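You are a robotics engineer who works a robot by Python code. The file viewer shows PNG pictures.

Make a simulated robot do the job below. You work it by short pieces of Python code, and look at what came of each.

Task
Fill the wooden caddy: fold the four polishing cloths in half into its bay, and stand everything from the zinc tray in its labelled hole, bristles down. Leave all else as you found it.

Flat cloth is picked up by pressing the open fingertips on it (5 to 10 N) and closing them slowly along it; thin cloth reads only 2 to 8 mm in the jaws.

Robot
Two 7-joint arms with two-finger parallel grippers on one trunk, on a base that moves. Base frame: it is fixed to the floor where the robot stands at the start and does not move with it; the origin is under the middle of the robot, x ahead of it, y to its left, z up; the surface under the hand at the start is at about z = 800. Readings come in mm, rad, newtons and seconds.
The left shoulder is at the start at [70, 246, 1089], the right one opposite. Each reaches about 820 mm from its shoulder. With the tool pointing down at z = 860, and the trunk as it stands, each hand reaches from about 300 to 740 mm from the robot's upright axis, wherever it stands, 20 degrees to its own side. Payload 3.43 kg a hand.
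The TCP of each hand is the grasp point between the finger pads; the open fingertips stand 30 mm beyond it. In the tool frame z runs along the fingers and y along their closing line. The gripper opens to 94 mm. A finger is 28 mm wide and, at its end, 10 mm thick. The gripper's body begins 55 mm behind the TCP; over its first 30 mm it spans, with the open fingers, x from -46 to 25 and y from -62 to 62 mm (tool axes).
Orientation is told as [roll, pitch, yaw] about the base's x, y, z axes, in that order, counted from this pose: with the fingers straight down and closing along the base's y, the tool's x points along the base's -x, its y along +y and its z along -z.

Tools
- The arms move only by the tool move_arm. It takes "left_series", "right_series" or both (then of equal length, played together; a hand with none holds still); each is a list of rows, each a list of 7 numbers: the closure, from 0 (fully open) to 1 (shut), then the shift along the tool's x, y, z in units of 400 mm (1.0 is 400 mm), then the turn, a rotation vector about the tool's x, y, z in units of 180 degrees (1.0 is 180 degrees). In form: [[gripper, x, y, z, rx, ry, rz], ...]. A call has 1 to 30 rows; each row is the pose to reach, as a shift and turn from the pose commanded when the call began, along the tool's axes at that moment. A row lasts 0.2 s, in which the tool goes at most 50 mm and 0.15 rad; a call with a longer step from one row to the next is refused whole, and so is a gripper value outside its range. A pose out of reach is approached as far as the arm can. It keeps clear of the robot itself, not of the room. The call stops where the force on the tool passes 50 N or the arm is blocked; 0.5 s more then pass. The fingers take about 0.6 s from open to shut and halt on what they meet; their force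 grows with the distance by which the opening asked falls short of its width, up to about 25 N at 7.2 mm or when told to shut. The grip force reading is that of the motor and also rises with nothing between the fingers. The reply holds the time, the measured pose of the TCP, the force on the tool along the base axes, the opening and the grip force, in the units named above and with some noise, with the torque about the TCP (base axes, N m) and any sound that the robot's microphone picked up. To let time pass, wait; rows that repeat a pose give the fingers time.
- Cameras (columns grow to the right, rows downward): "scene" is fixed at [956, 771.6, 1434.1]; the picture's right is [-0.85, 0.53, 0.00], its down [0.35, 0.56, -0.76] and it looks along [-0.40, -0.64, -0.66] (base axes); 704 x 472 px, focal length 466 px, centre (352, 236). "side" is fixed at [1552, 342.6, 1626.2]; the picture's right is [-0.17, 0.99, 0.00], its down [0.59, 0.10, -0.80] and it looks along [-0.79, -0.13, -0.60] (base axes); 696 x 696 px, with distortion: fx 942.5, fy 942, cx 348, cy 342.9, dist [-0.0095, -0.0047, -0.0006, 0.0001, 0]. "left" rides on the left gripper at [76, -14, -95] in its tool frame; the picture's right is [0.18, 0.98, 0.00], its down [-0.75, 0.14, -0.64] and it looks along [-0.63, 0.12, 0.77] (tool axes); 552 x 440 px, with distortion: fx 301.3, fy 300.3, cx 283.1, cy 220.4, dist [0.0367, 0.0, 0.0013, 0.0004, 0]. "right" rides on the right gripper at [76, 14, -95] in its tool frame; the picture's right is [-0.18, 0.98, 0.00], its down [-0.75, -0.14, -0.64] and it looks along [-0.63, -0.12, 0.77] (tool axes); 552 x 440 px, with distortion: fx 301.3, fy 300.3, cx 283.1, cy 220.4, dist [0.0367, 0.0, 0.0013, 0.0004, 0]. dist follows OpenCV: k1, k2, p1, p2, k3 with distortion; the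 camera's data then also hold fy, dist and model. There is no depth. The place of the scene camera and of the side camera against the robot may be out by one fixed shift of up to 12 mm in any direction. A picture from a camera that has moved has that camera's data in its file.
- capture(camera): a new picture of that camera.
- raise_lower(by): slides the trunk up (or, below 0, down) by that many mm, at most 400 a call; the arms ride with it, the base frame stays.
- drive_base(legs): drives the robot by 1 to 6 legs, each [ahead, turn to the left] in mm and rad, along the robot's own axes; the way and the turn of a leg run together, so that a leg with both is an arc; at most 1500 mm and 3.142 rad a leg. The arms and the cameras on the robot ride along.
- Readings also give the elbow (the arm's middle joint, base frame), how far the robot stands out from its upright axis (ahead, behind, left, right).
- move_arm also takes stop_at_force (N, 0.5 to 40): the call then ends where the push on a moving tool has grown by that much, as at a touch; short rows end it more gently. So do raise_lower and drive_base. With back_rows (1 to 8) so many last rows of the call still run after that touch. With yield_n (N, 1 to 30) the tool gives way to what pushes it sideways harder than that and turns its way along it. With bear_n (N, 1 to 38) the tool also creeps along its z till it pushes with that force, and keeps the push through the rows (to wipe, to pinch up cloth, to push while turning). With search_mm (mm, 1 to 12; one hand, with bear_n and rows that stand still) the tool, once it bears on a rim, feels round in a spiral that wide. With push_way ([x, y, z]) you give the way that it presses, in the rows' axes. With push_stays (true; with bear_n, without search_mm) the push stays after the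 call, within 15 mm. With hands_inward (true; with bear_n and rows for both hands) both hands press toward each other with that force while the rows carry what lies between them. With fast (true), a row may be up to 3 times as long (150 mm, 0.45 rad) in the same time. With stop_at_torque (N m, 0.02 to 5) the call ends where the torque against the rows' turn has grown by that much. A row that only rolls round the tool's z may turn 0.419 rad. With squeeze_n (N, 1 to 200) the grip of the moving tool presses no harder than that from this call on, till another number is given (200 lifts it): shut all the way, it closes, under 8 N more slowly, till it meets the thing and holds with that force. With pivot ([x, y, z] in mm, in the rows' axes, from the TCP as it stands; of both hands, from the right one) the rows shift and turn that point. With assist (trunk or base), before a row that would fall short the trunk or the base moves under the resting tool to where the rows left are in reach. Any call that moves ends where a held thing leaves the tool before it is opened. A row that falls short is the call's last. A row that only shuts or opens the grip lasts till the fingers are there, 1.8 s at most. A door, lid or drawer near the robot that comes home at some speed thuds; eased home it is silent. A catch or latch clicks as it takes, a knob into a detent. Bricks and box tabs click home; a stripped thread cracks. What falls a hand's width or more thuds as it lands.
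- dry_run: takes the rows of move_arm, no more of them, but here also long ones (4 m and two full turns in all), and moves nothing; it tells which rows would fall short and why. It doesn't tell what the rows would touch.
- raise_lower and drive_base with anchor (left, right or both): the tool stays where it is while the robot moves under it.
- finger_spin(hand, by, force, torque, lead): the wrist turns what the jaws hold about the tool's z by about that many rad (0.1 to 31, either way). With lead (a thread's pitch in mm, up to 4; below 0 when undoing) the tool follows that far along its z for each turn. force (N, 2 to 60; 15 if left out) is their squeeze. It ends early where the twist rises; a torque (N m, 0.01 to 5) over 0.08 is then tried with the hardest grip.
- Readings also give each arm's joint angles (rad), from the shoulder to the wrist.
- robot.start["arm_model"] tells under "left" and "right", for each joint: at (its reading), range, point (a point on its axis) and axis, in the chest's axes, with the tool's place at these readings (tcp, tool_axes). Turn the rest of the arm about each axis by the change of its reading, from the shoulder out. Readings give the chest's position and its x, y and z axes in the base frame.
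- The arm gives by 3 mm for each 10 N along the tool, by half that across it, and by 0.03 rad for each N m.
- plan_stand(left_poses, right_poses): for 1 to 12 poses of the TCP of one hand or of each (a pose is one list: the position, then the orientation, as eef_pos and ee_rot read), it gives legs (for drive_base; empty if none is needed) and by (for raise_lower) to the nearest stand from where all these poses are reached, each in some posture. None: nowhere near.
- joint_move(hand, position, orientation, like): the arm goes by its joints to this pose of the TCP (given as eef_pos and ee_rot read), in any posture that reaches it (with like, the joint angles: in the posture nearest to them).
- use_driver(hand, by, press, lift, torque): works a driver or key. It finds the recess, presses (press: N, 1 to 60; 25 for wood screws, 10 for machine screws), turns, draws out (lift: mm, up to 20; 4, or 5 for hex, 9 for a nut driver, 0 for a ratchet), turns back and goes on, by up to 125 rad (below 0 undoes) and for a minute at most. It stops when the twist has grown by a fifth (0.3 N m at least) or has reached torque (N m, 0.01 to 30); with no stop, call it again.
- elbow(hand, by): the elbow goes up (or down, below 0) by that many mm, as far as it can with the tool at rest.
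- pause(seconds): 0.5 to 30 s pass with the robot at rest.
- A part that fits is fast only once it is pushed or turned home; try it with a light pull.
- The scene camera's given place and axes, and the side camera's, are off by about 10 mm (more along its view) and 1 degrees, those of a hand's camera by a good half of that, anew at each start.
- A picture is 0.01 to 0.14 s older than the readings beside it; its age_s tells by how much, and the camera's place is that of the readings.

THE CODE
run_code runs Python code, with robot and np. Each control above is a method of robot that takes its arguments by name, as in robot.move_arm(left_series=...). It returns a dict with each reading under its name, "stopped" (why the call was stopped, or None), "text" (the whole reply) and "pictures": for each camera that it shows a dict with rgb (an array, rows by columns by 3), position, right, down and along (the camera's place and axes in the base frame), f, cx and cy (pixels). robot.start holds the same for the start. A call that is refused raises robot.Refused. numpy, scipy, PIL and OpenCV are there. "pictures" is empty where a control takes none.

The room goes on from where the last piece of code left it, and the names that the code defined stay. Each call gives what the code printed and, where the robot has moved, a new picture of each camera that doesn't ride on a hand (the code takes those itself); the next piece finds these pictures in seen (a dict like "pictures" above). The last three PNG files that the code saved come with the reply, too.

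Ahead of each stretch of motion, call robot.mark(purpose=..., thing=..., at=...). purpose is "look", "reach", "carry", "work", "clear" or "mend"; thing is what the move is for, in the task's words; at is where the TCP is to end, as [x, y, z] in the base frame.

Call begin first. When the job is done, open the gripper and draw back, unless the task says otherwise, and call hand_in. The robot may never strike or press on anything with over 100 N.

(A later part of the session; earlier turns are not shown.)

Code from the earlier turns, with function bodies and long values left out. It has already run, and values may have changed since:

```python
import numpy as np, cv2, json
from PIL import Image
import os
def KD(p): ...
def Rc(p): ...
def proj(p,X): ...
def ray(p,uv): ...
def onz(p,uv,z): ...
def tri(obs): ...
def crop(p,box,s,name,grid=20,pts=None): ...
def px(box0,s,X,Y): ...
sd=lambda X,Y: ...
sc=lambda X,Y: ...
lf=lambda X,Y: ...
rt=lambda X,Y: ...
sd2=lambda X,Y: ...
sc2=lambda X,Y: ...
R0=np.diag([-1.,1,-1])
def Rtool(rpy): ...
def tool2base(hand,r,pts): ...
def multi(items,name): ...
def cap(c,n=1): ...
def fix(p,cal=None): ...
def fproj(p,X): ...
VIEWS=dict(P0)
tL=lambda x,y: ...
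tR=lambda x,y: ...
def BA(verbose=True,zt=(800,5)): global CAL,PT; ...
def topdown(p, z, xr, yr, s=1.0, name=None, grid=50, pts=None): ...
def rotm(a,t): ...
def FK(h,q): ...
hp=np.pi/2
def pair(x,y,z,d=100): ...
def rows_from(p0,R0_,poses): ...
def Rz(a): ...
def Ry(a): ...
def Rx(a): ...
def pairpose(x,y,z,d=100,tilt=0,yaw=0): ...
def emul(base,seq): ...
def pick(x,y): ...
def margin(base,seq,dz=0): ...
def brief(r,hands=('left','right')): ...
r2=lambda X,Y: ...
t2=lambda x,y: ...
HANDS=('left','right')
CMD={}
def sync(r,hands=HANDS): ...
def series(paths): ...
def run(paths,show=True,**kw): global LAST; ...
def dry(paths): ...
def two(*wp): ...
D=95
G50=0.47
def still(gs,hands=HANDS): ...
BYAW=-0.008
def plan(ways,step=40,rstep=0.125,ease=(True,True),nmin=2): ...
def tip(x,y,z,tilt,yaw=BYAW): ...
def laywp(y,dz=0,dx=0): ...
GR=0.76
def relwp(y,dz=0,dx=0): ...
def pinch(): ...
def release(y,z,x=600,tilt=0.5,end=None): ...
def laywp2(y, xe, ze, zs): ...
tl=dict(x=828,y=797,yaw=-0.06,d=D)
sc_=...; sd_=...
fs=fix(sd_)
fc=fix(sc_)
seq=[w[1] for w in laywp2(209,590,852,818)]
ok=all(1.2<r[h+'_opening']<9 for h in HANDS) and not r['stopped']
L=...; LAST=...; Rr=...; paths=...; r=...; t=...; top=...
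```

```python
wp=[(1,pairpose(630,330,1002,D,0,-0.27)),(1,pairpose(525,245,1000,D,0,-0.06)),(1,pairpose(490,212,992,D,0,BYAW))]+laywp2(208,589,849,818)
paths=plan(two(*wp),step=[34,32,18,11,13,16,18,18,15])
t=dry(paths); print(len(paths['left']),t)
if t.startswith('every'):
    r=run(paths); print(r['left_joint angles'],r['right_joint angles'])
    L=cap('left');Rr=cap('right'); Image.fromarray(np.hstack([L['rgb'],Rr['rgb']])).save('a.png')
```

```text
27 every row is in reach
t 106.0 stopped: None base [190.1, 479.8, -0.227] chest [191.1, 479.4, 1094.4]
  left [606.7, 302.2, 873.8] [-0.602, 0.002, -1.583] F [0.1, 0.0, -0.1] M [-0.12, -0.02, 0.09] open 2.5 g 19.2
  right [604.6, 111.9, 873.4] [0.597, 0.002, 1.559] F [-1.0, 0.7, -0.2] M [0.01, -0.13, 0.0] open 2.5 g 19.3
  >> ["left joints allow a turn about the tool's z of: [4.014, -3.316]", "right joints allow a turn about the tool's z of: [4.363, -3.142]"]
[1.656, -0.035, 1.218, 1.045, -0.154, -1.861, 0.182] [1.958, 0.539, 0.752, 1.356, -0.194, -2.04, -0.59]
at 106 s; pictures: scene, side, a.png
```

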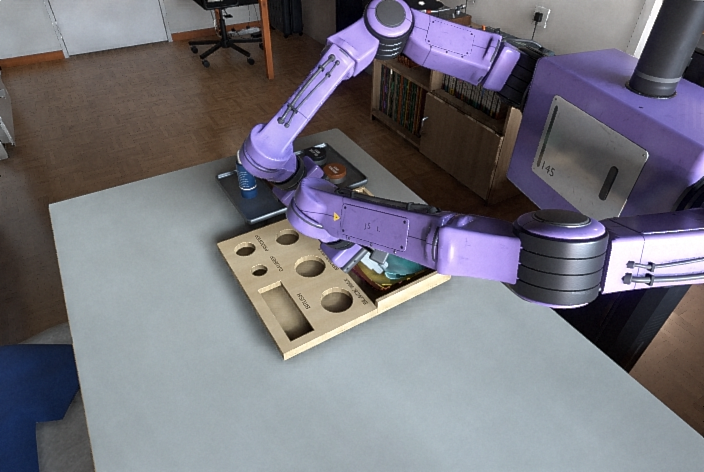

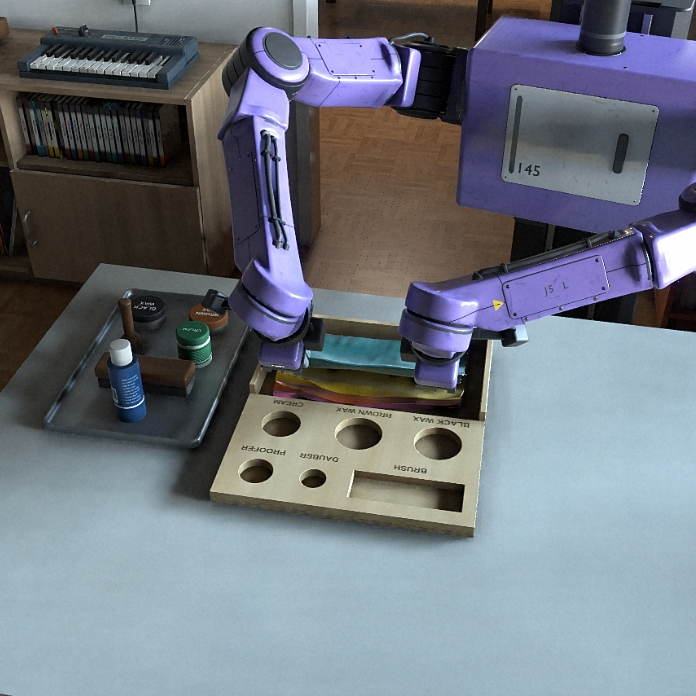

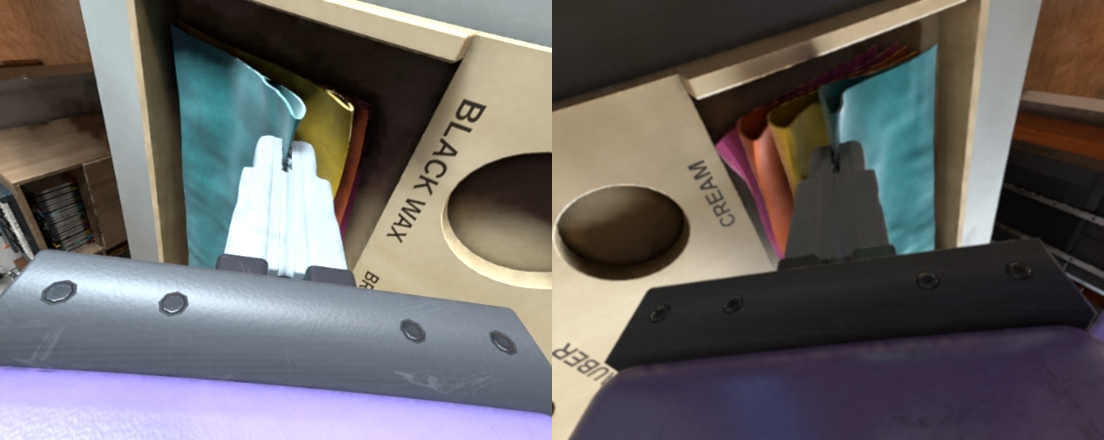

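```python
from scipy.ndimage import map_coordinates, gaussian_filter
from scipy.optimize import minimize
def prep(p,sig=0.7):
    q=fix(p); q['sm']=[gaussian_filter(np.sqrt(p['rgb'][...,i]/255.),sig) for i in range(3)]; return q
def samp(q,uv): return np.array([map_coordinates(c,[uv[:,1],uv[:,0]],order=1,mode='nearest') for c in q['sm']]).T
def edge_score(q,uv,tang,d=0.7):
    n=np.c_[-tang[:,1],tang[:,0]]; n/=np.linalg.norm(n,axis=1,keepdims=True)
    g=np.linalg.norm(samp(q,uv+d*n)-samp(q,uv-d*n),axis=1)
    H,W=q['sm'][0].shape; ok=(uv[:,0]>1)&(uv[:,0]<W-2)&(uv[:,1]>1)&(uv[:,1]<H-2)
    return np.sqrt(g+1e-4)*ok
TH=np.linspace(0,2*np.pi,72,endpoint=False)
def circ(x,y,z,r,th=TH): return np.c_[x+r*np.cos(th),y+r*np.sin(th),np.full(len(th),z)]
def circ_score(q,x,y,z,r):
    uv=fproj(q,circ(x,y,z,r)); t=fproj(q,circ(x,y,z,r,TH+0.01))-uv
    return edge_score(q,uv,t).mean()
def side_lines(q,x,y,r,z0,z1):
    d=q['position'][:2]-[x,y]; a=np.arctan2(d[1],d[0]); b=np.arccos(min(1,r/np.linalg.norm(d))); zs=np.linspace(z0,z1,15)
    return [np.c_[np.full(15,x+r*np.cos(a+s*b)),np.full(15,y+r*np.sin(a+s*b)),zs] for s in(1,-1)]
def side_score(q,x,y,r,z0,z1):
    s=0
    for Ln in side_lines(q,x,y,r,z0,z1):
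        uv=fproj(q,Ln); s+=edge_score(q,uv,fproj(q,Ln+[0,0,0.5])-uv).mean()/2
    return s
def opt(f,x0,st=0.8):
    x0=np.array(x0,float); best=None
    for k in range(2):
        s=minimize(lambda v:-f(v),x0,method='Nelder-Mead',options=dict(initial_simplex=np.vstack([x0,x0+st*np.eye(len(x0))]),xatol=0.02,fatol=1e-6)); x0=s.x
    return x0
Q={k:prep(VIEWS[k]) for k in ('side','scene','right','right2','left')}
HOLE={}
for k,r0,vs in [('cream',25,('side','scene','right','right2')),('brown',29.7,('side','scene','right2')),('black',29.7,('side','scene','right2','left')),('proof',21,('side','scene','right2')),('daub',16,('side','scene','right2'))]:
    v=opt(lambda v:sum(circ_score(Q[c],v[0],v[1],818.5,v[2]) for c in vs),[*PT['h'+k][:2],r0]); HOLE[k]=v
    print('hole',k,np.round(v,1),[np.round(opt(lambda u:circ_score(Q[c],u[0],u[1],818.5,u[2]),v),1).tolist() for c in vs])
IT={}
for k,r0,vs,dz in [('cream',22,('side','scene','right'),12),('brown',26.5,('side','scene'),10),('black',26.5,('side','scene'),10),('proof',13,('side','scene','right'),22),('daub',7.5,('side','scene','right'),8)]:
    v=opt(lambda v:sum(circ_score(Q[c],*v)+side_score(Q[c],v[0],v[1],v[3],v[2]-dz,v[2]-2)*0.6 for c in vs),[*PT['t'+k],r0]); IT[k]=v; print(k,np.round(v,1))
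v=opt(lambda v:sum(side_score(Q[c],*v,810,885) for c in ('side','scene')),[685,-92,18]); print('proofer body',np.round(v,1)); IT['pbody']=v
v=opt(lambda v:sum(side_score(Q[c],*v,845,882) for c in ('side','scene')),[560,-136,6.5]); print('dauber stem',np.round(v,1)); IT['dstem']=v
def over(c):
    P=[circ(*IT[k],TH[::2]) for k in ('cream','brown','black','proof','daub')]+[circ(*IT[k][:2],803,IT[k][3],TH[::3]) for k in ('cream','brown','black')]+[circ(*IT['pbody'][:2],z,IT['pbody'][2],TH[::3]) for z in (803,892)]+[circ(*IT['dstem'][:2],803,13,TH[::4])]
    bx=np.array([[627+sx*19.5,-92+sy*64,z] for sx in(-1,1) for sy in(-1,1) for z in (803,838)])
    return fproj(Q[c],np.vstack(P+[bx]))
crop(VIEWS['side'],(80,285,240,430),7,'a.png',grid=10,pts=over('side'))
crop(VIEWS['scene'],(225,130,355,210),9,'b.png',grid=10,pts=over('scene'))
crop(VIEWS['right'],(280,0,460,220),5,'c.png',grid=10,pts=over('right'))
```

```text
hole cream [687.  110.1  23.9] [[686.6, 110.3, 23.9], [686.5, 110.4, 23.4], [686.8, 108.1, 23.3], [687.3, 110.8, 24.0]]
hole brown [687.9 210.3  29. ] [[687.5, 210.5, 28.8], [687.5, 209.4, 29.4], [687.2, 212.3, 27.7]]
hole black [688.3 310.5  28.8] [[688.4, 310.4, 28.9], [687.9, 309.2, 29.5], [688.7, 310.7, 28.3], [688.6, 309.9, 29.1]]
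hole proof [774.6  99.4  20. ] [[774.4, 99.3, 20.0], [774.8, 97.8, 20.4], [772.7, 103.3, 17.3]]
hole daub [775.1 169.6  14.8] [[774.9, 169.2, 15.1], [774.5, 169.8, 14.1], [773.4, 172.2, 12.7]]
cream [559.3 -43.4 855.4  22. ]
brown [478.7 -46.9 829.6  27.4]
black [ 481.9 -143.8  830.3   27.4]
proof [685.9 -92.2 917.5  12.8]
daub [ 559.3 -135.   893.1    7.2]
proofer body [686.5 -92.2  19.6]
dauber stem [ 560.9 -136.6    7.5]
at 106 s; pictures: a.png, b.png, c.png
```

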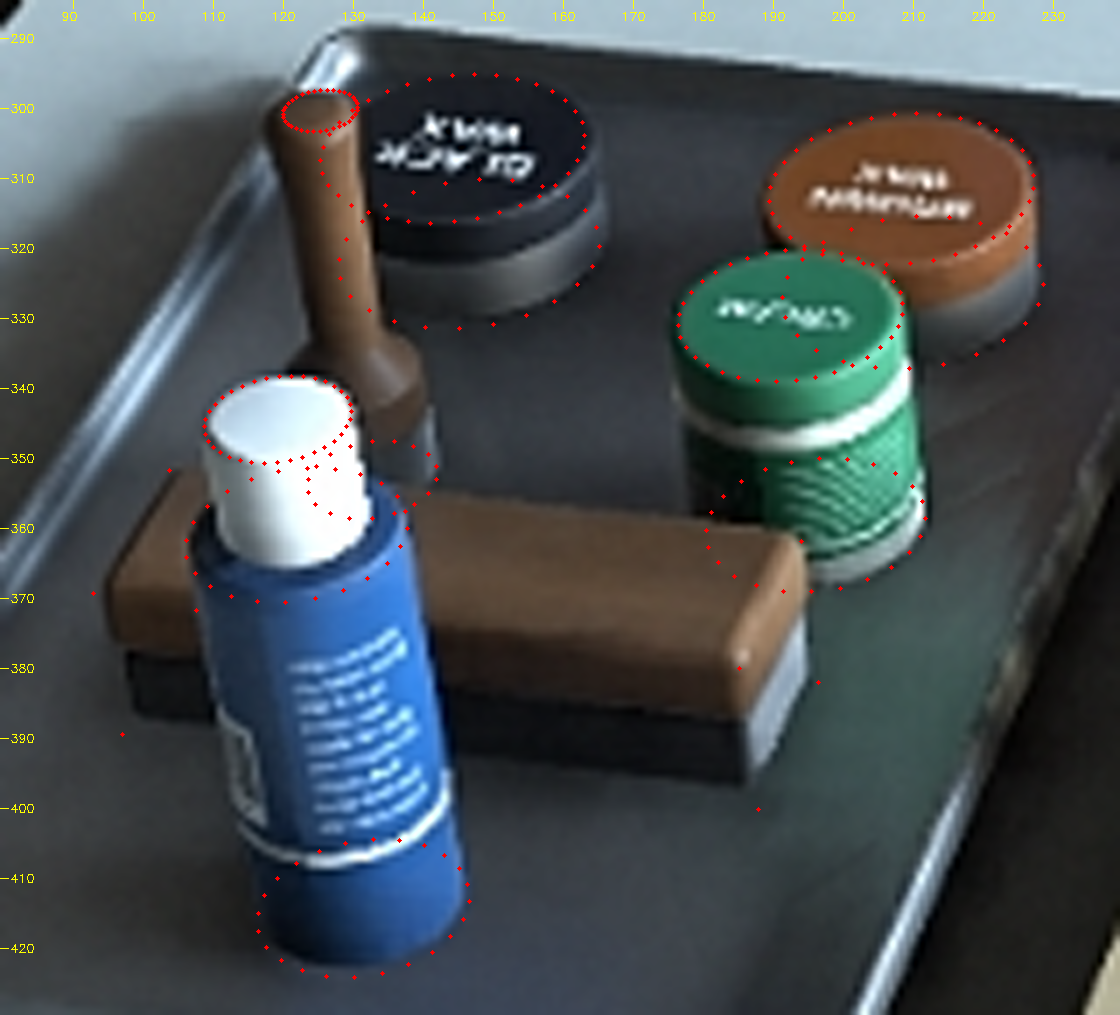

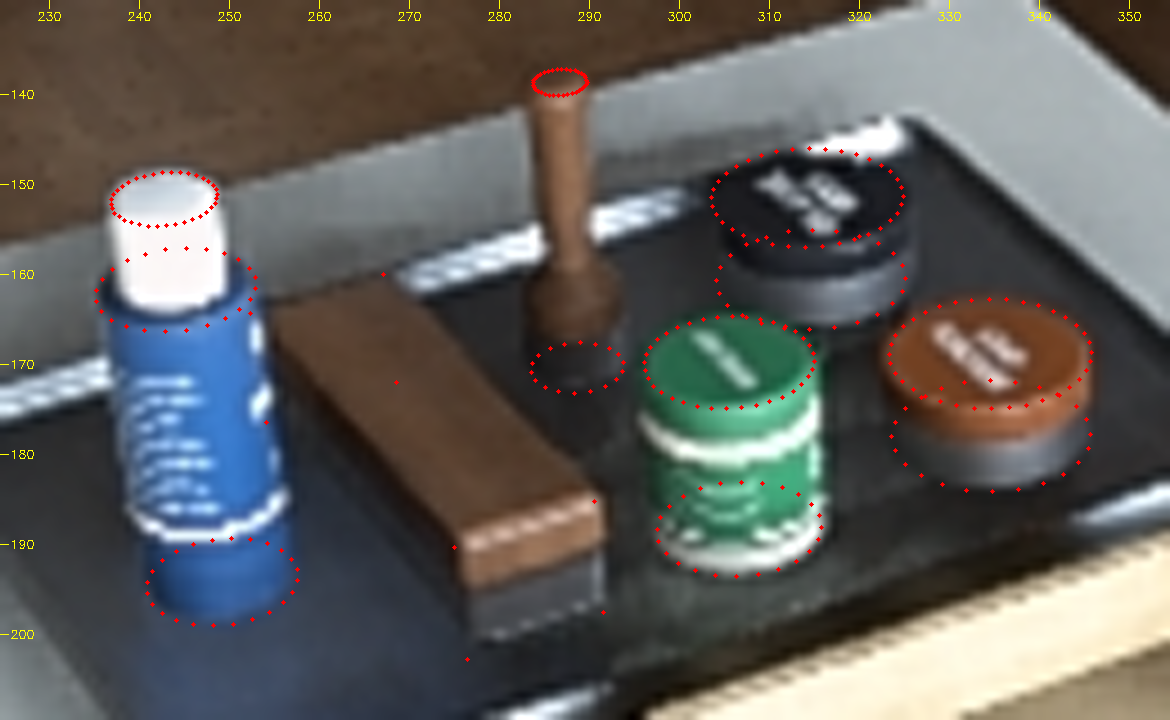

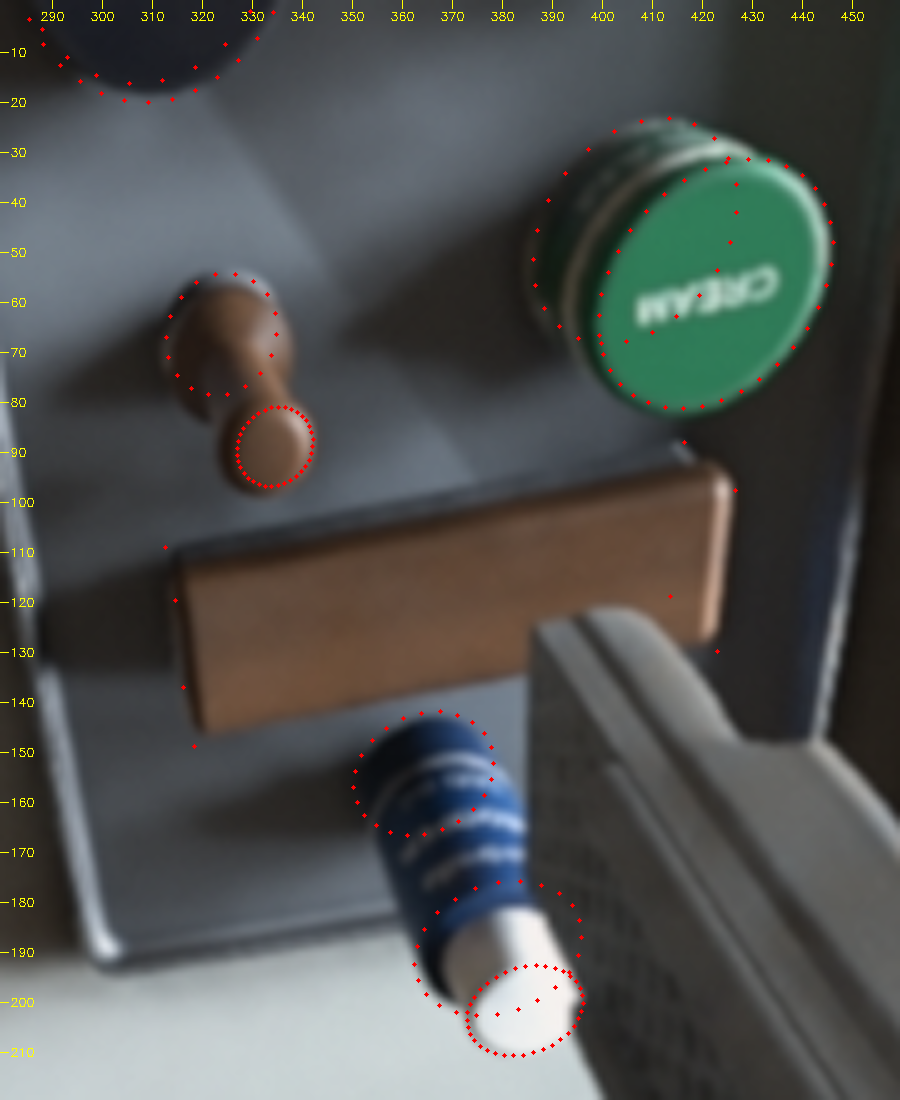

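```python
RG=Rz(hp)@R0
def clo(w): return float(np.clip(1-w/94.,0,1))
x,y,z,tilt=590,208,849,0.6
first=two((GR,tip(x,y,z,tilt))); old=dict(CMD)
for h in HANDS: CMD[h]=first[h][0]
ways=two((GR,tip(x+14,y,z+5,tilt-0.08)),(GR,tip(x+27,y,z+21,tilt-0.2)),(0.65,tip(x+30,y,z+46,0.15)))
ways['left']+=[(0.3,[625,470,955],Rz(-1.35)@R0),(0.0,[620,640,960],Rz(-1.1)@R0)]
ways['right']+=[(0.45,[580,10,935],RG),(clo(60),[559,-43.6,905],RG)]
p2=plan(ways,step=[12,18,26,42,42]); CMD.update(old)
paths={h:[first[h][0]]*2+p2[h] for h in HANDS}
t=dry(paths); print(len(paths['left']),t)
if t.startswith('every'):
    robot.mark(purpose='clear',thing='teal polishing cloth',at=[624,113,925])
    k=7
    run({h:paths[h][:k] for h in HANDS},show=False)
    robot.mark(purpose='reach',thing='cream jar',at=[559,-44,860])
    r=run({h:paths[h][k:] for h in HANDS}); print(r['right_joint angles'])
    Rr=cap('right',3); VIEWS['right3']=Rr; q=prep(Rr)
    v=opt(lambda v:circ_score(q,v[0],v[1],855.2,v[2]),[559,-43.6,22]); print('cream',v)
    crop(Rr,(0,0,552,300),2,'a.png',pts=fproj(q,np.vstack([circ(v[0],v[1],855.2,v[2],TH[::3]),circ(*IT['brown'],TH[::3])])))
    sc_=cap('scene',2); sd_=cap('side',2)
    multi([(sd_,(240,295,510,430),3,None),(sc_,(290,180,460,320),4,None)],'b.png')
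```

```text
18 every row is in reach
t 110.9 stopped: None base [190.1, 479.8, -0.227] chest [191.2, 479.4, 1095.0]
  left [619.5, 639.0, 960.9] [0.0, 0.0, -1.1] F [-0.1, -0.6, 0.1] M [0.09, -0.03, 0.01] open 92.7 g 0.1
  right [558.3, -44.7, 904.5] [0.002, -0.004, 1.569] F [0.0, 0.0, -0.3] M [-0.01, 0.04, 0.01] open 58.3 g 0.0
  >> ["left joints allow a turn about the tool's z of: [3.84, -2.793]", "right joints allow a turn about the tool's z of: [5.411, -2.094]"]
[2.267, 1.307, 0.77, 1.758, -0.901, -1.709, -0.908]
cream [559.50312508 -41.75194539  21.71244212]
at 111 s; pictures: scene, side, a.png, b.png
```

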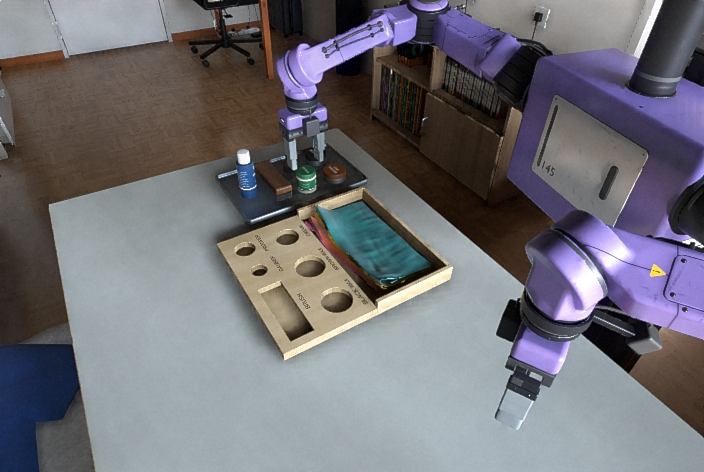

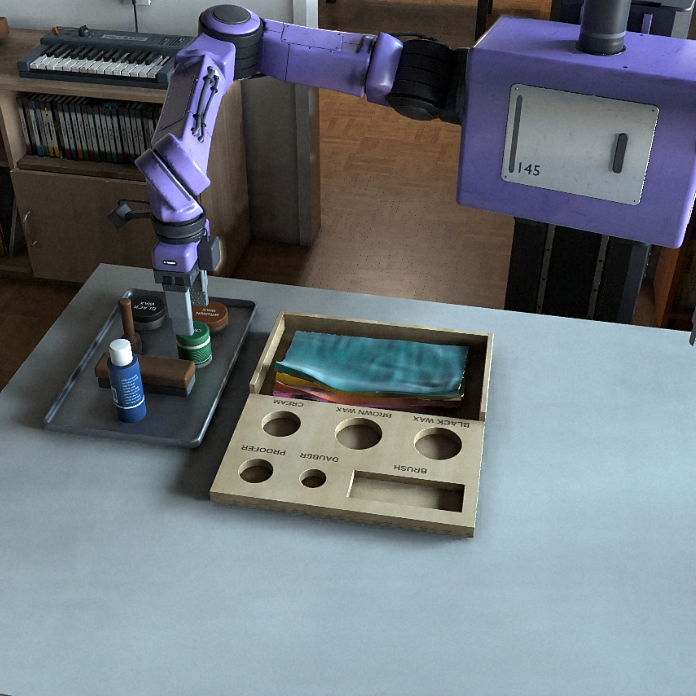

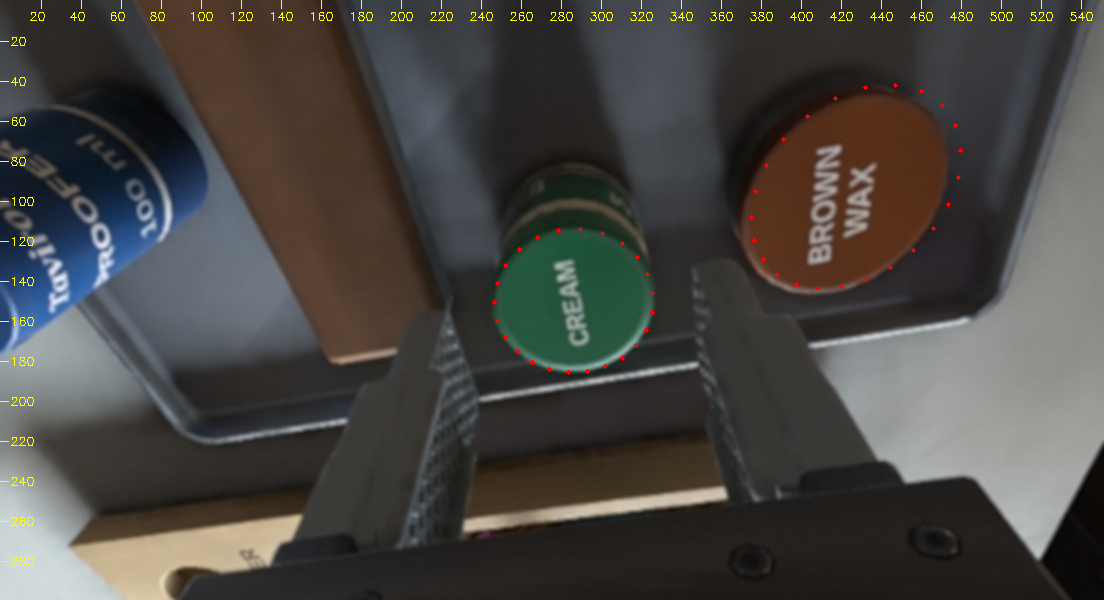

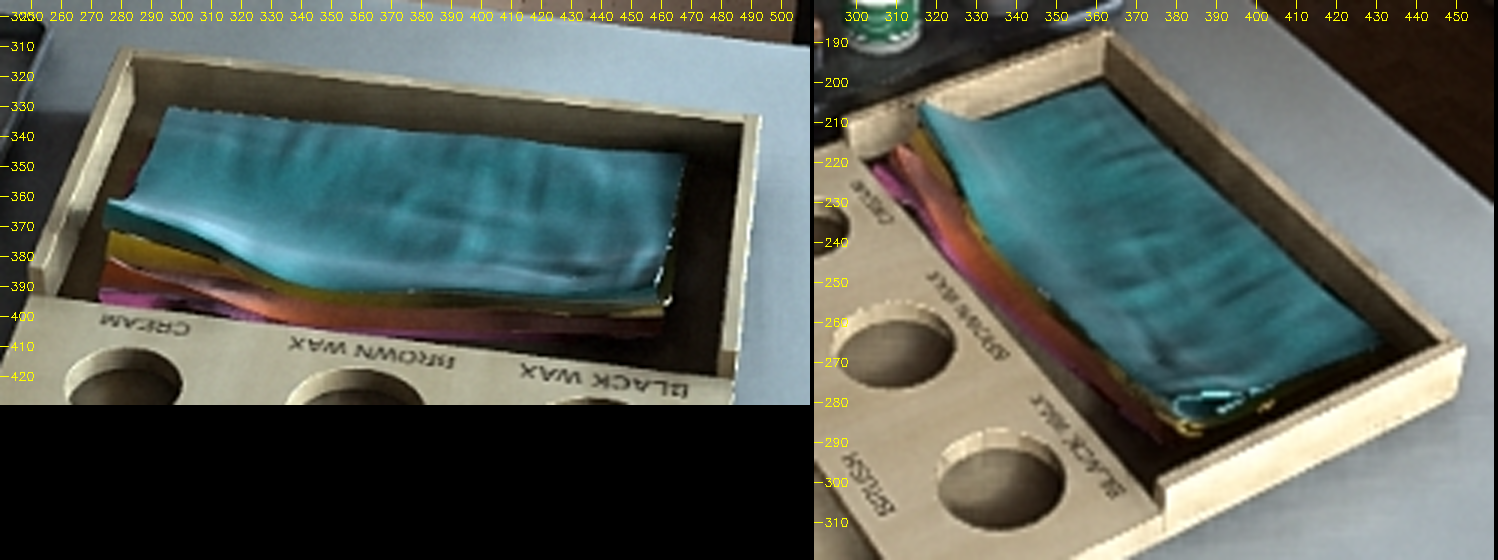

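```python
def one(wp,step=40,**k): return plan({'right':wp},step=step,**k)
def grip(x,y,z,wopen,R=None,sq=12,via=()):
    R=RG if R is None else R
    p=one(list(via)+[(clo(wopen),[x,y,z],R)],step=[40]*len(via)+[20]); last=p['right'][-1]
    r=run(p,show=False)
    if r['stopped']: brief(r,['right']); return r
    r=run({'right':[(1,last[1],last[2])]*2},squeeze_n=sq); return r
def carry(x,y,zc,zh,R=None,mid=()):
    R=RG if R is None else R; g,p0,R1=CMD['right']
    d=np.array([x,y])-p0[:2]; u=d/np.linalg.norm(d)
    wp=[(1,[p0[0],p0[1],p0[2]+0.55*(zc-p0[2])],R1),(1,[*(p0[:2]+u*28),zc],R1)]+list(mid)+[(1,[*(np.array([x,y])-u*22),max(zh+12,zc-8)],R),(1,[x,y,zh],R)]
    p=one(wp,step=[26,34]+[42]*len(mid)+[42,22]); t=dry(p)
    if not t.startswith('every'): print(t); return None
    return run(p)
sync(LAST,['right'])
robot.mark(purpose='reach',thing='cream jar',at=[559,-43,860])
r=grip(559.3,-42.6,860,58)
G=dict(r)
if 40<r['right_opening']<47:
    robot.mark(purpose='carry',thing='cream jar',at=[686,109,863])
    r=carry(686.4,109.2,928,892)
    Rr=cap('right',3); q=prep(Rr); sd_=cap('side',2)
    tp=np.array(r['right_eef_pos'])
    v=opt(lambda v:circ_score(q,v[0],v[1],tp[2]-4.8,v[2]),[tp[0],tp[1],22]); print('lid rel',v[:2]-tp[:2],v[2])
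    crop(Rr,(100,0,460,300),3,'a.png',pts=fproj(q,np.vstack([circ(v[0],v[1],tp[2]-4.8,v[2],TH[::3]),circ(686.4,109.2,818.5,24.7,TH[::2]),circ(tp[0],tp[1],tp[2]-57,22,TH[::4])])))
    crop(sd_,(230,340,340,450),8,'b.png',grid=10,pts=proj(fix(sd_),np.vstack([circ(686.4,109.2,818.5,24.7,TH[::2]),circ(tp[0],tp[1],tp[2]-57,22,TH[::3])])))
```

```text
t 113.7 stopped: None base [190.1, 479.8, -0.227] chest [191.2, 479.5, 1094.9]
  right [559.9, -43.0, 860.2] [-0.004, 0.0, 1.569] F [0.0, -0.3, -0.2] M [0.03, 0.0, 0.01] open 45.3 g 12.3
  >> ["right joints allow a turn about the tool's z of: [5.411, -2.094]"]
t 116.5 stopped: None base [190.1, 479.8, -0.227] chest [191.2, 479.6, 1094.5]
  right [686.7, 109.6, 891.8] [-0.004, 0.002, 1.569] F [0.0, -0.4, -1.0] M [0.06, -0.01, 0.02] open 45.3 g 12.1
  >> ["right joints allow a turn about the tool's z of: [4.712, -2.443]"]
lid rel [0.00228419 0.3534535 ] 21.335121498668563
at 117 s; pictures: scene, side, a.png, b.png
```

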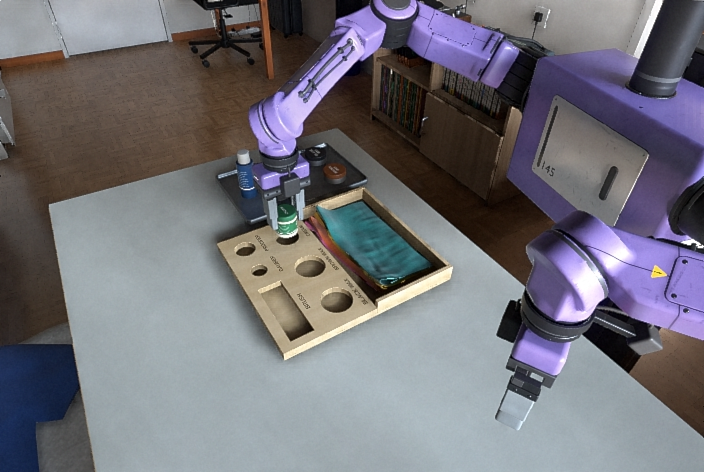

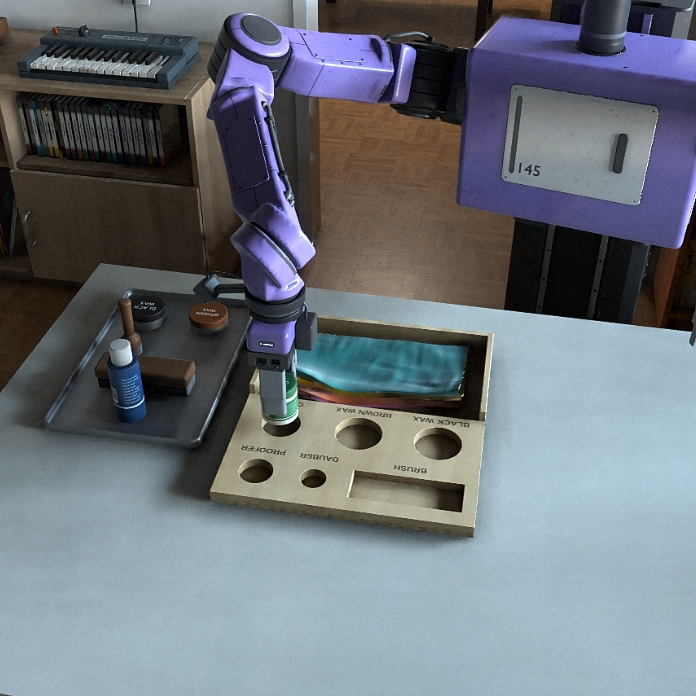

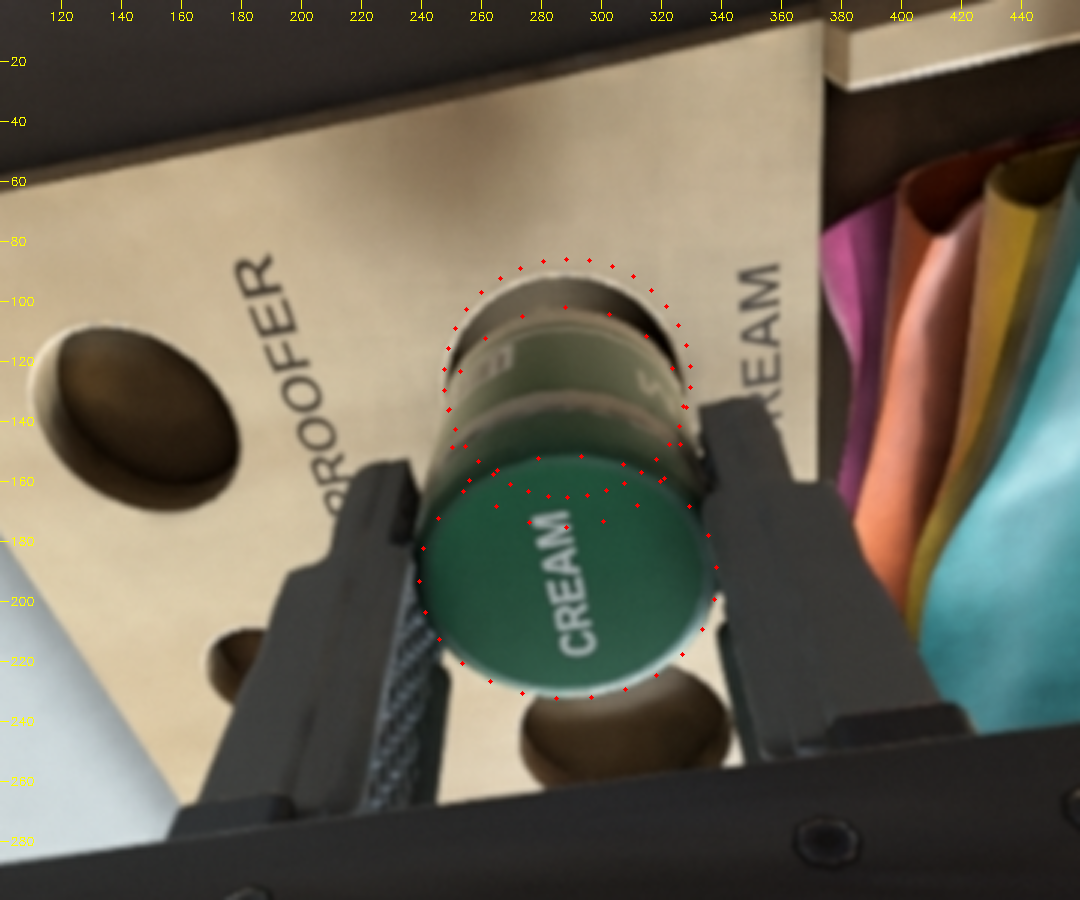

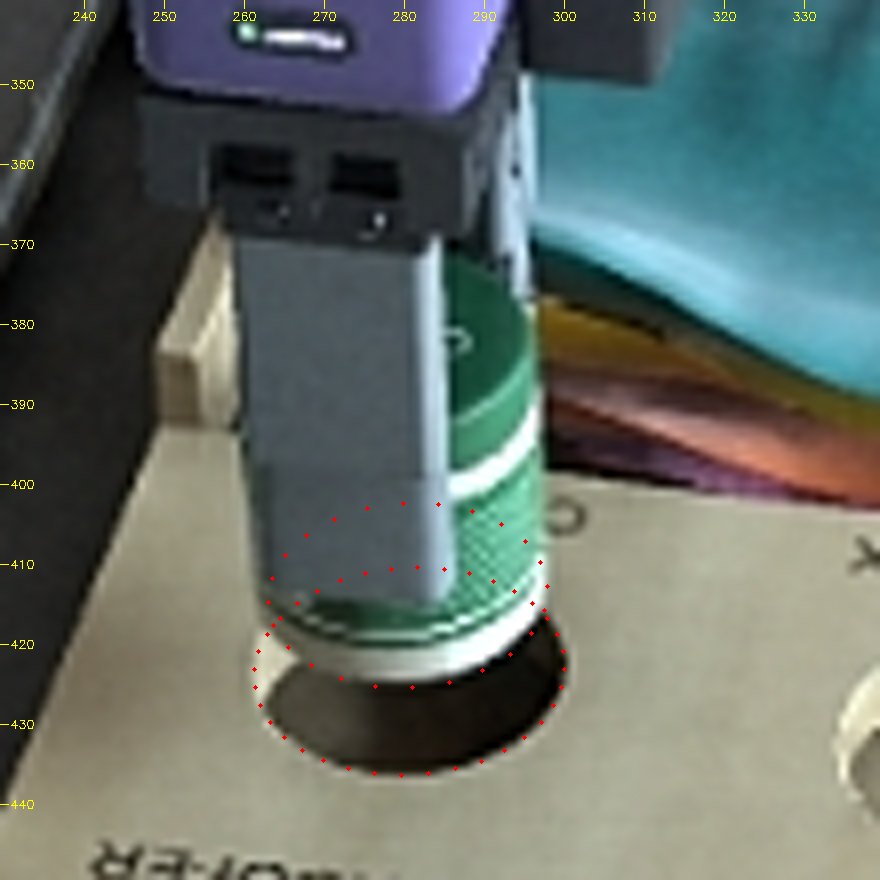

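```python
def lower(x,y,zexp,R=None,f=4):
    R=RG if R is None else R; g,p0,_=CMD['right']
    zs=np.linspace(p0[2],zexp+3,max(2,int(np.ceil((p0[2]-zexp-3)/8)))+1)[1:].tolist()+[zexp+1,zexp-0.7,zexp-2.5,zexp-4]
    p={'right':[(1,np.array([x,y,z]),R) for z in zs]}
    return run(p,stop_at_force=f)
r=lower(686.4,110.0,863)
```

```text
t 118.9 stopped: stopped in row 8 (right hand): the force on the tool changed by as much as was asked; the commanded pose now lies on the row's line, as far along as the tool got base [190.1, 479.8, -0.227] chest [191.1, 479.8, 1094.4]
  right [686.6, 109.9, 864.2] [-0.004, 0.002, 1.569] F [0.4, -0.6, 0.5] M [0.05, 0.07, 0.01] open 45.3 g 12.0
  >> ["right joints allow a turn about the tool's z of: [4.887, -2.443]", "stopped in row 8 (right hand): the force on the tool changed by as much as was asked; the commanded pose now lies on the row's line, as far along as the tool got"]
at 119 s; pictures: scene, side
```

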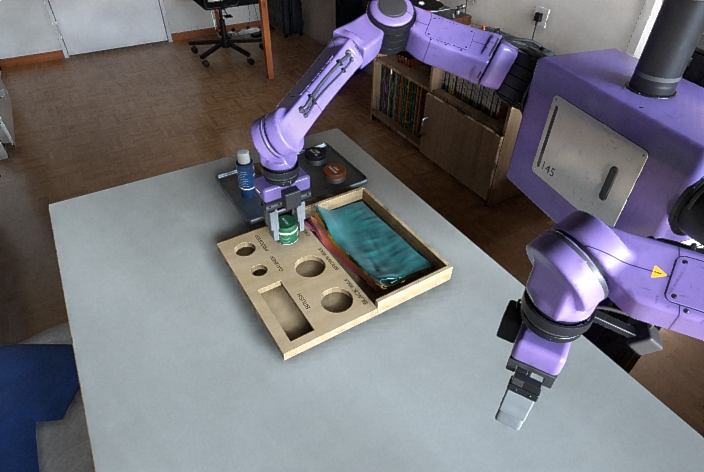

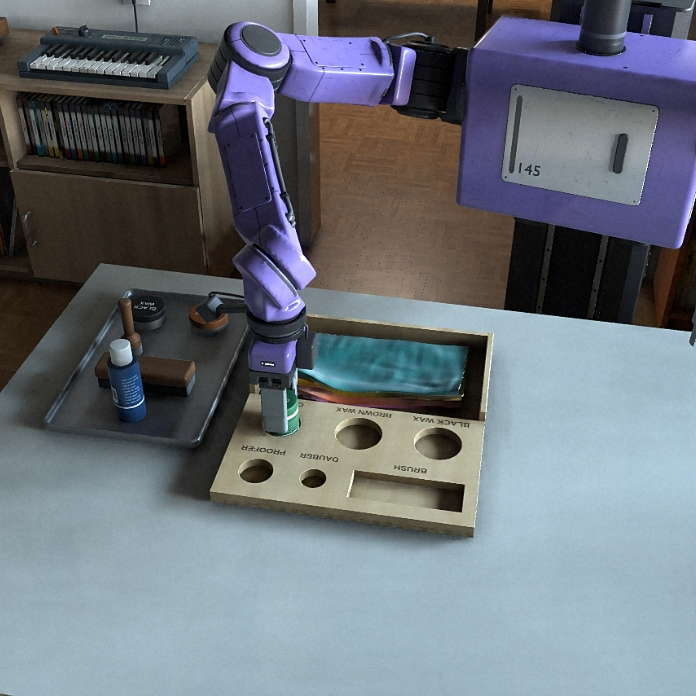

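```python
q3=prep(VIEWS['right3'])
vb=opt(lambda v:circ_score(q3,v[0],v[1],830.3,v[2]),[481,-45.5,26.5]); print('brown',vb)
def letgo(wopen,zup,nxt,thing,nthing,at,steps):
    g,p0,R1=CMD['right']; c=clo(wopen); old=dict(CMD)
    CMD['right']=(c,p0,R1)
    p=one([(c,[p0[0],p0[1],zup],R1)]+nxt,step=[26]+steps); CMD.update(old)
    rows=[(c,p0,R1)]+p['right']; t=dry({'right':rows})
    if not t.startswith('every'): print(t); return None
    robot.mark(purpose='clear',thing=thing,at=[float(p0[0]),float(p0[1]),float(zup)])
    r=run({'right':rows[:1]},show=False)
    if r['stopped']: brief(r,['right']); return r
    robot.mark(purpose='reach',thing=nthing,at=at)
    return run({'right':rows[1:]})
r=letgo(60,900,[(clo(66),[650,78,922],RG),(clo(70),[505,-30,905],RG),(clo(70),[480.3,-46,878],RG)],'cream jar','brown wax tin',[480,-46,848],[36,42,24])
Rr=cap('right',3); VIEWS['right4']=Rr; q=prep(Rr)
vb=opt(lambda v:circ_score(q,v[0],v[1],830.3,v[2]),vb); print('brown',vb)
crop(Rr,(0,0,552,300),2,'a.png',pts=fproj(q,circ(vb[0],vb[1],830.3,vb[2],TH[::3])))
sd_=cap('side',2); sc_=cap('scene',2)
multi([(sd_,(240,370,330,450),6,None),(sc_,(260,200,320,255),8,None)],'b.png')
```

```text
brown [481.63055498 -45.33905962  27.39231268]
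t 122.1 stopped: None base [190.1, 479.8, -0.227] chest [191.0, 479.6, 1094.8]
  right [480.9, -46.6, 878.5] [0.0, 0.004, 1.578] F [0.4, -0.3, 0.0] M [0.04, 0.06, 0.01] open 69.4 g 0.0
  >> ["right joints allow a turn about the tool's z of: [3.84, -2.269]"]
brown [479.67953688 -45.58101047  27.29599395]
at 122 s; pictures: scene, side, a.png, b.png
```

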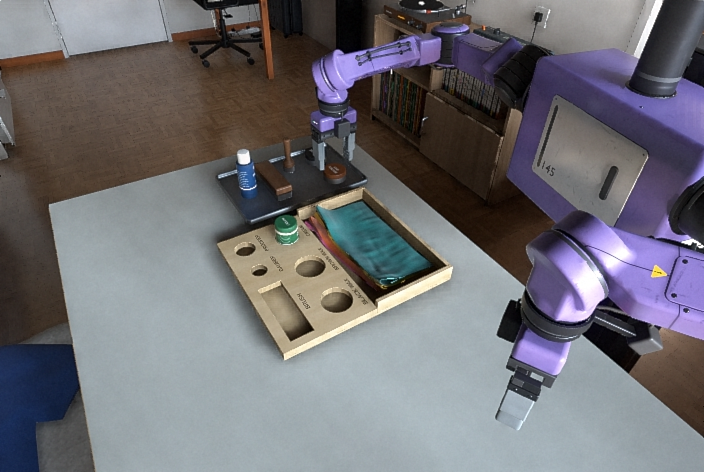

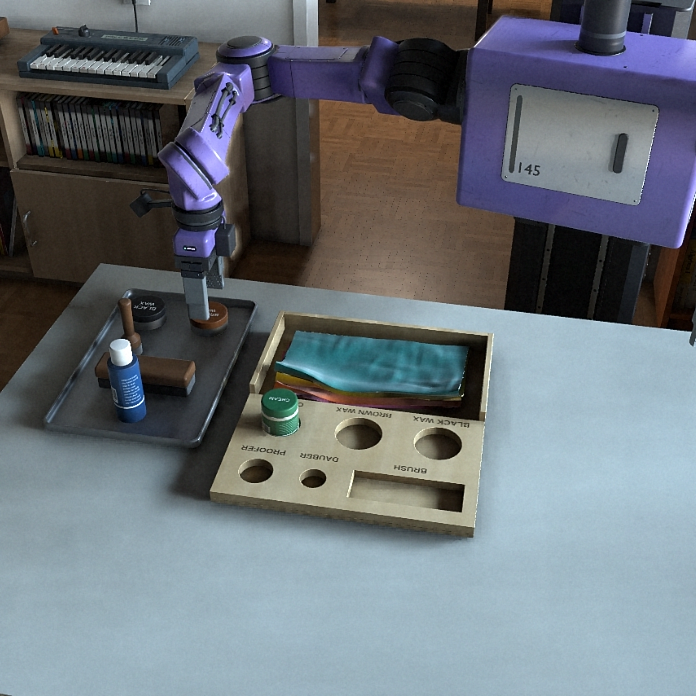

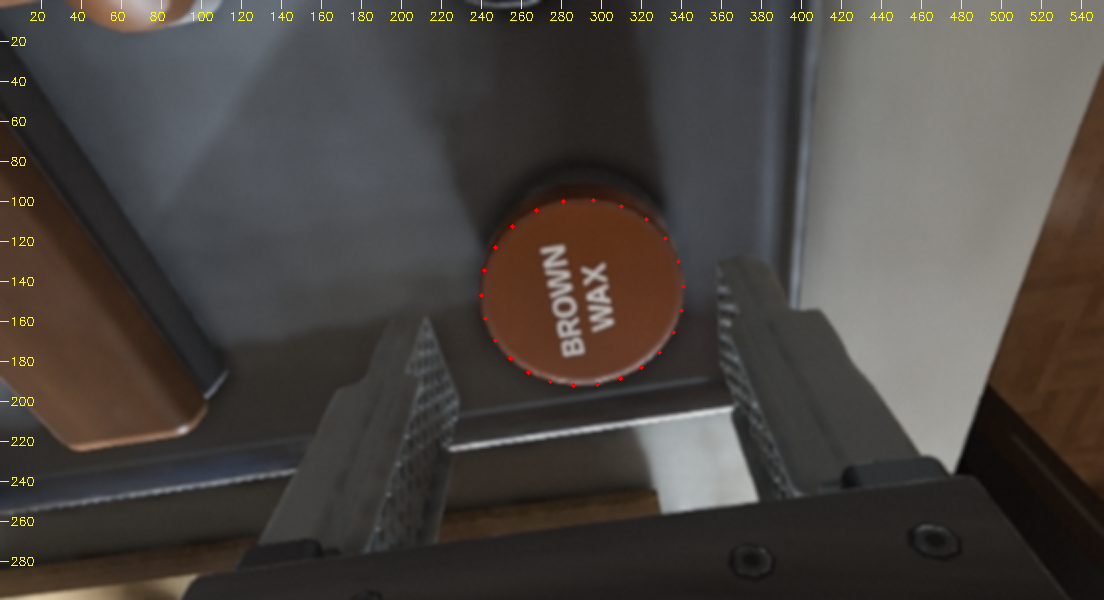

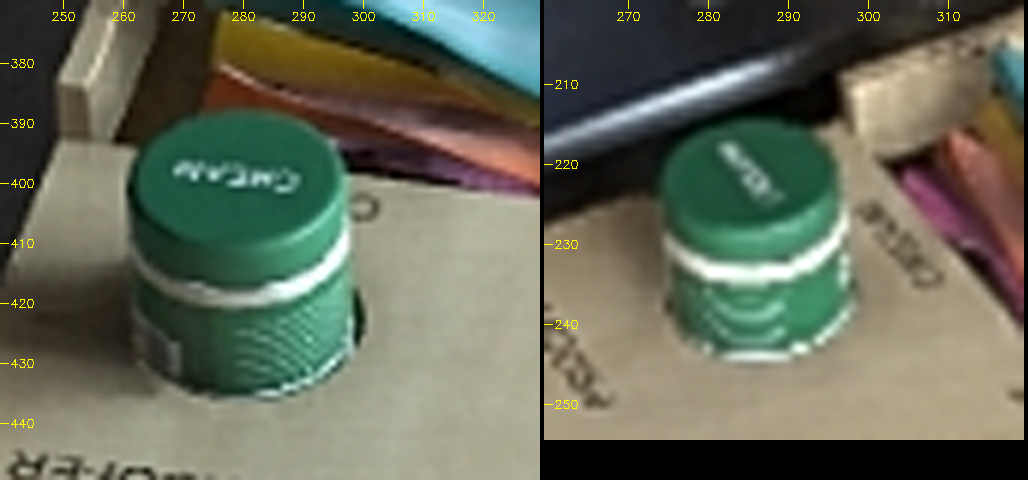

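```python
sync(LAST,['right'])
r=grip(479.9,-45.8,848,70)
def check(hx,hy,hr,ztop_rel,rr,zbot_rel,box):
    tp=np.array(LAST['right_eef_pos']); Rr=cap('right',3); q=prep(Rr); sd_=cap('side',2)
    v=opt(lambda v:circ_score(q,v[0],v[1],tp[2]+ztop_rel,v[2]),[tp[0],tp[1],rr]); print('top rel',np.round(v[:2]-tp[:2],1),round(v[2],1))
    crop(Rr,(130,30,430,270),3,'tmp1.png',pts=fproj(q,np.vstack([circ(v[0],v[1],tp[2]+ztop_rel,v[2],TH[::3]),circ(hx,hy,818.5,hr,TH[::2])])))
    crop(sd_,box,7,'tmp2.png',grid=10,pts=proj(fix(sd_),np.vstack([circ(hx,hy,818.5,hr,TH[::2]),circ(tp[0],tp[1],tp[2]+zbot_rel,rr,TH[::3])])))
    a=np.array(Image.open('tmp1.png'));b=np.array(Image.open('tmp2.png')); H=max(len(a),len(b))
    os.remove('tmp1.png');os.remove('tmp2.png')
    Image.fromarray(np.hstack([np.pad(i,((0,H-len(i)),(0,4),(0,0))) for i in (a,b)])).save('a.png')
    return v
if 50<r['right_opening']<58:
    robot.mark(purpose='carry',thing='brown wax tin',at=[687,210,852])
    r=carry(687.4,210.2,922,876)
    v=check(687.4,209.5,29.7,-17.7,27.3,-45,(315,375,405,465))
```

```text
t 124.6 stopped: None base [190.1, 479.8, -0.227] chest [191.1, 479.6, 1094.8]
  right [480.1, -45.5, 847.8] [0.0, -0.002, 1.569] F [0.4, -0.2, 0.4] M [0.05, 0.07, 0.0] open 54.6 g 12.7
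  >> ["right joints allow a turn about the tool's z of: [3.84, -2.094]"]
t 128.2 stopped: None base [190.1, 479.8, -0.227] chest [191.2, 479.7, 1094.4]
  right [688.1, 210.1, 876.3] [0.0, 0.0, 1.569] F [-0.1, -0.2, -0.7] M [0.03, 0.01, 0.01] open 54.6 g 12.2
  >> ["right joints allow a turn about the tool's z of: [4.538, -2.618]"]
top rel [-0.3 -2.4] 26.8
at 128 s; pictures: scene, side, a.png
```

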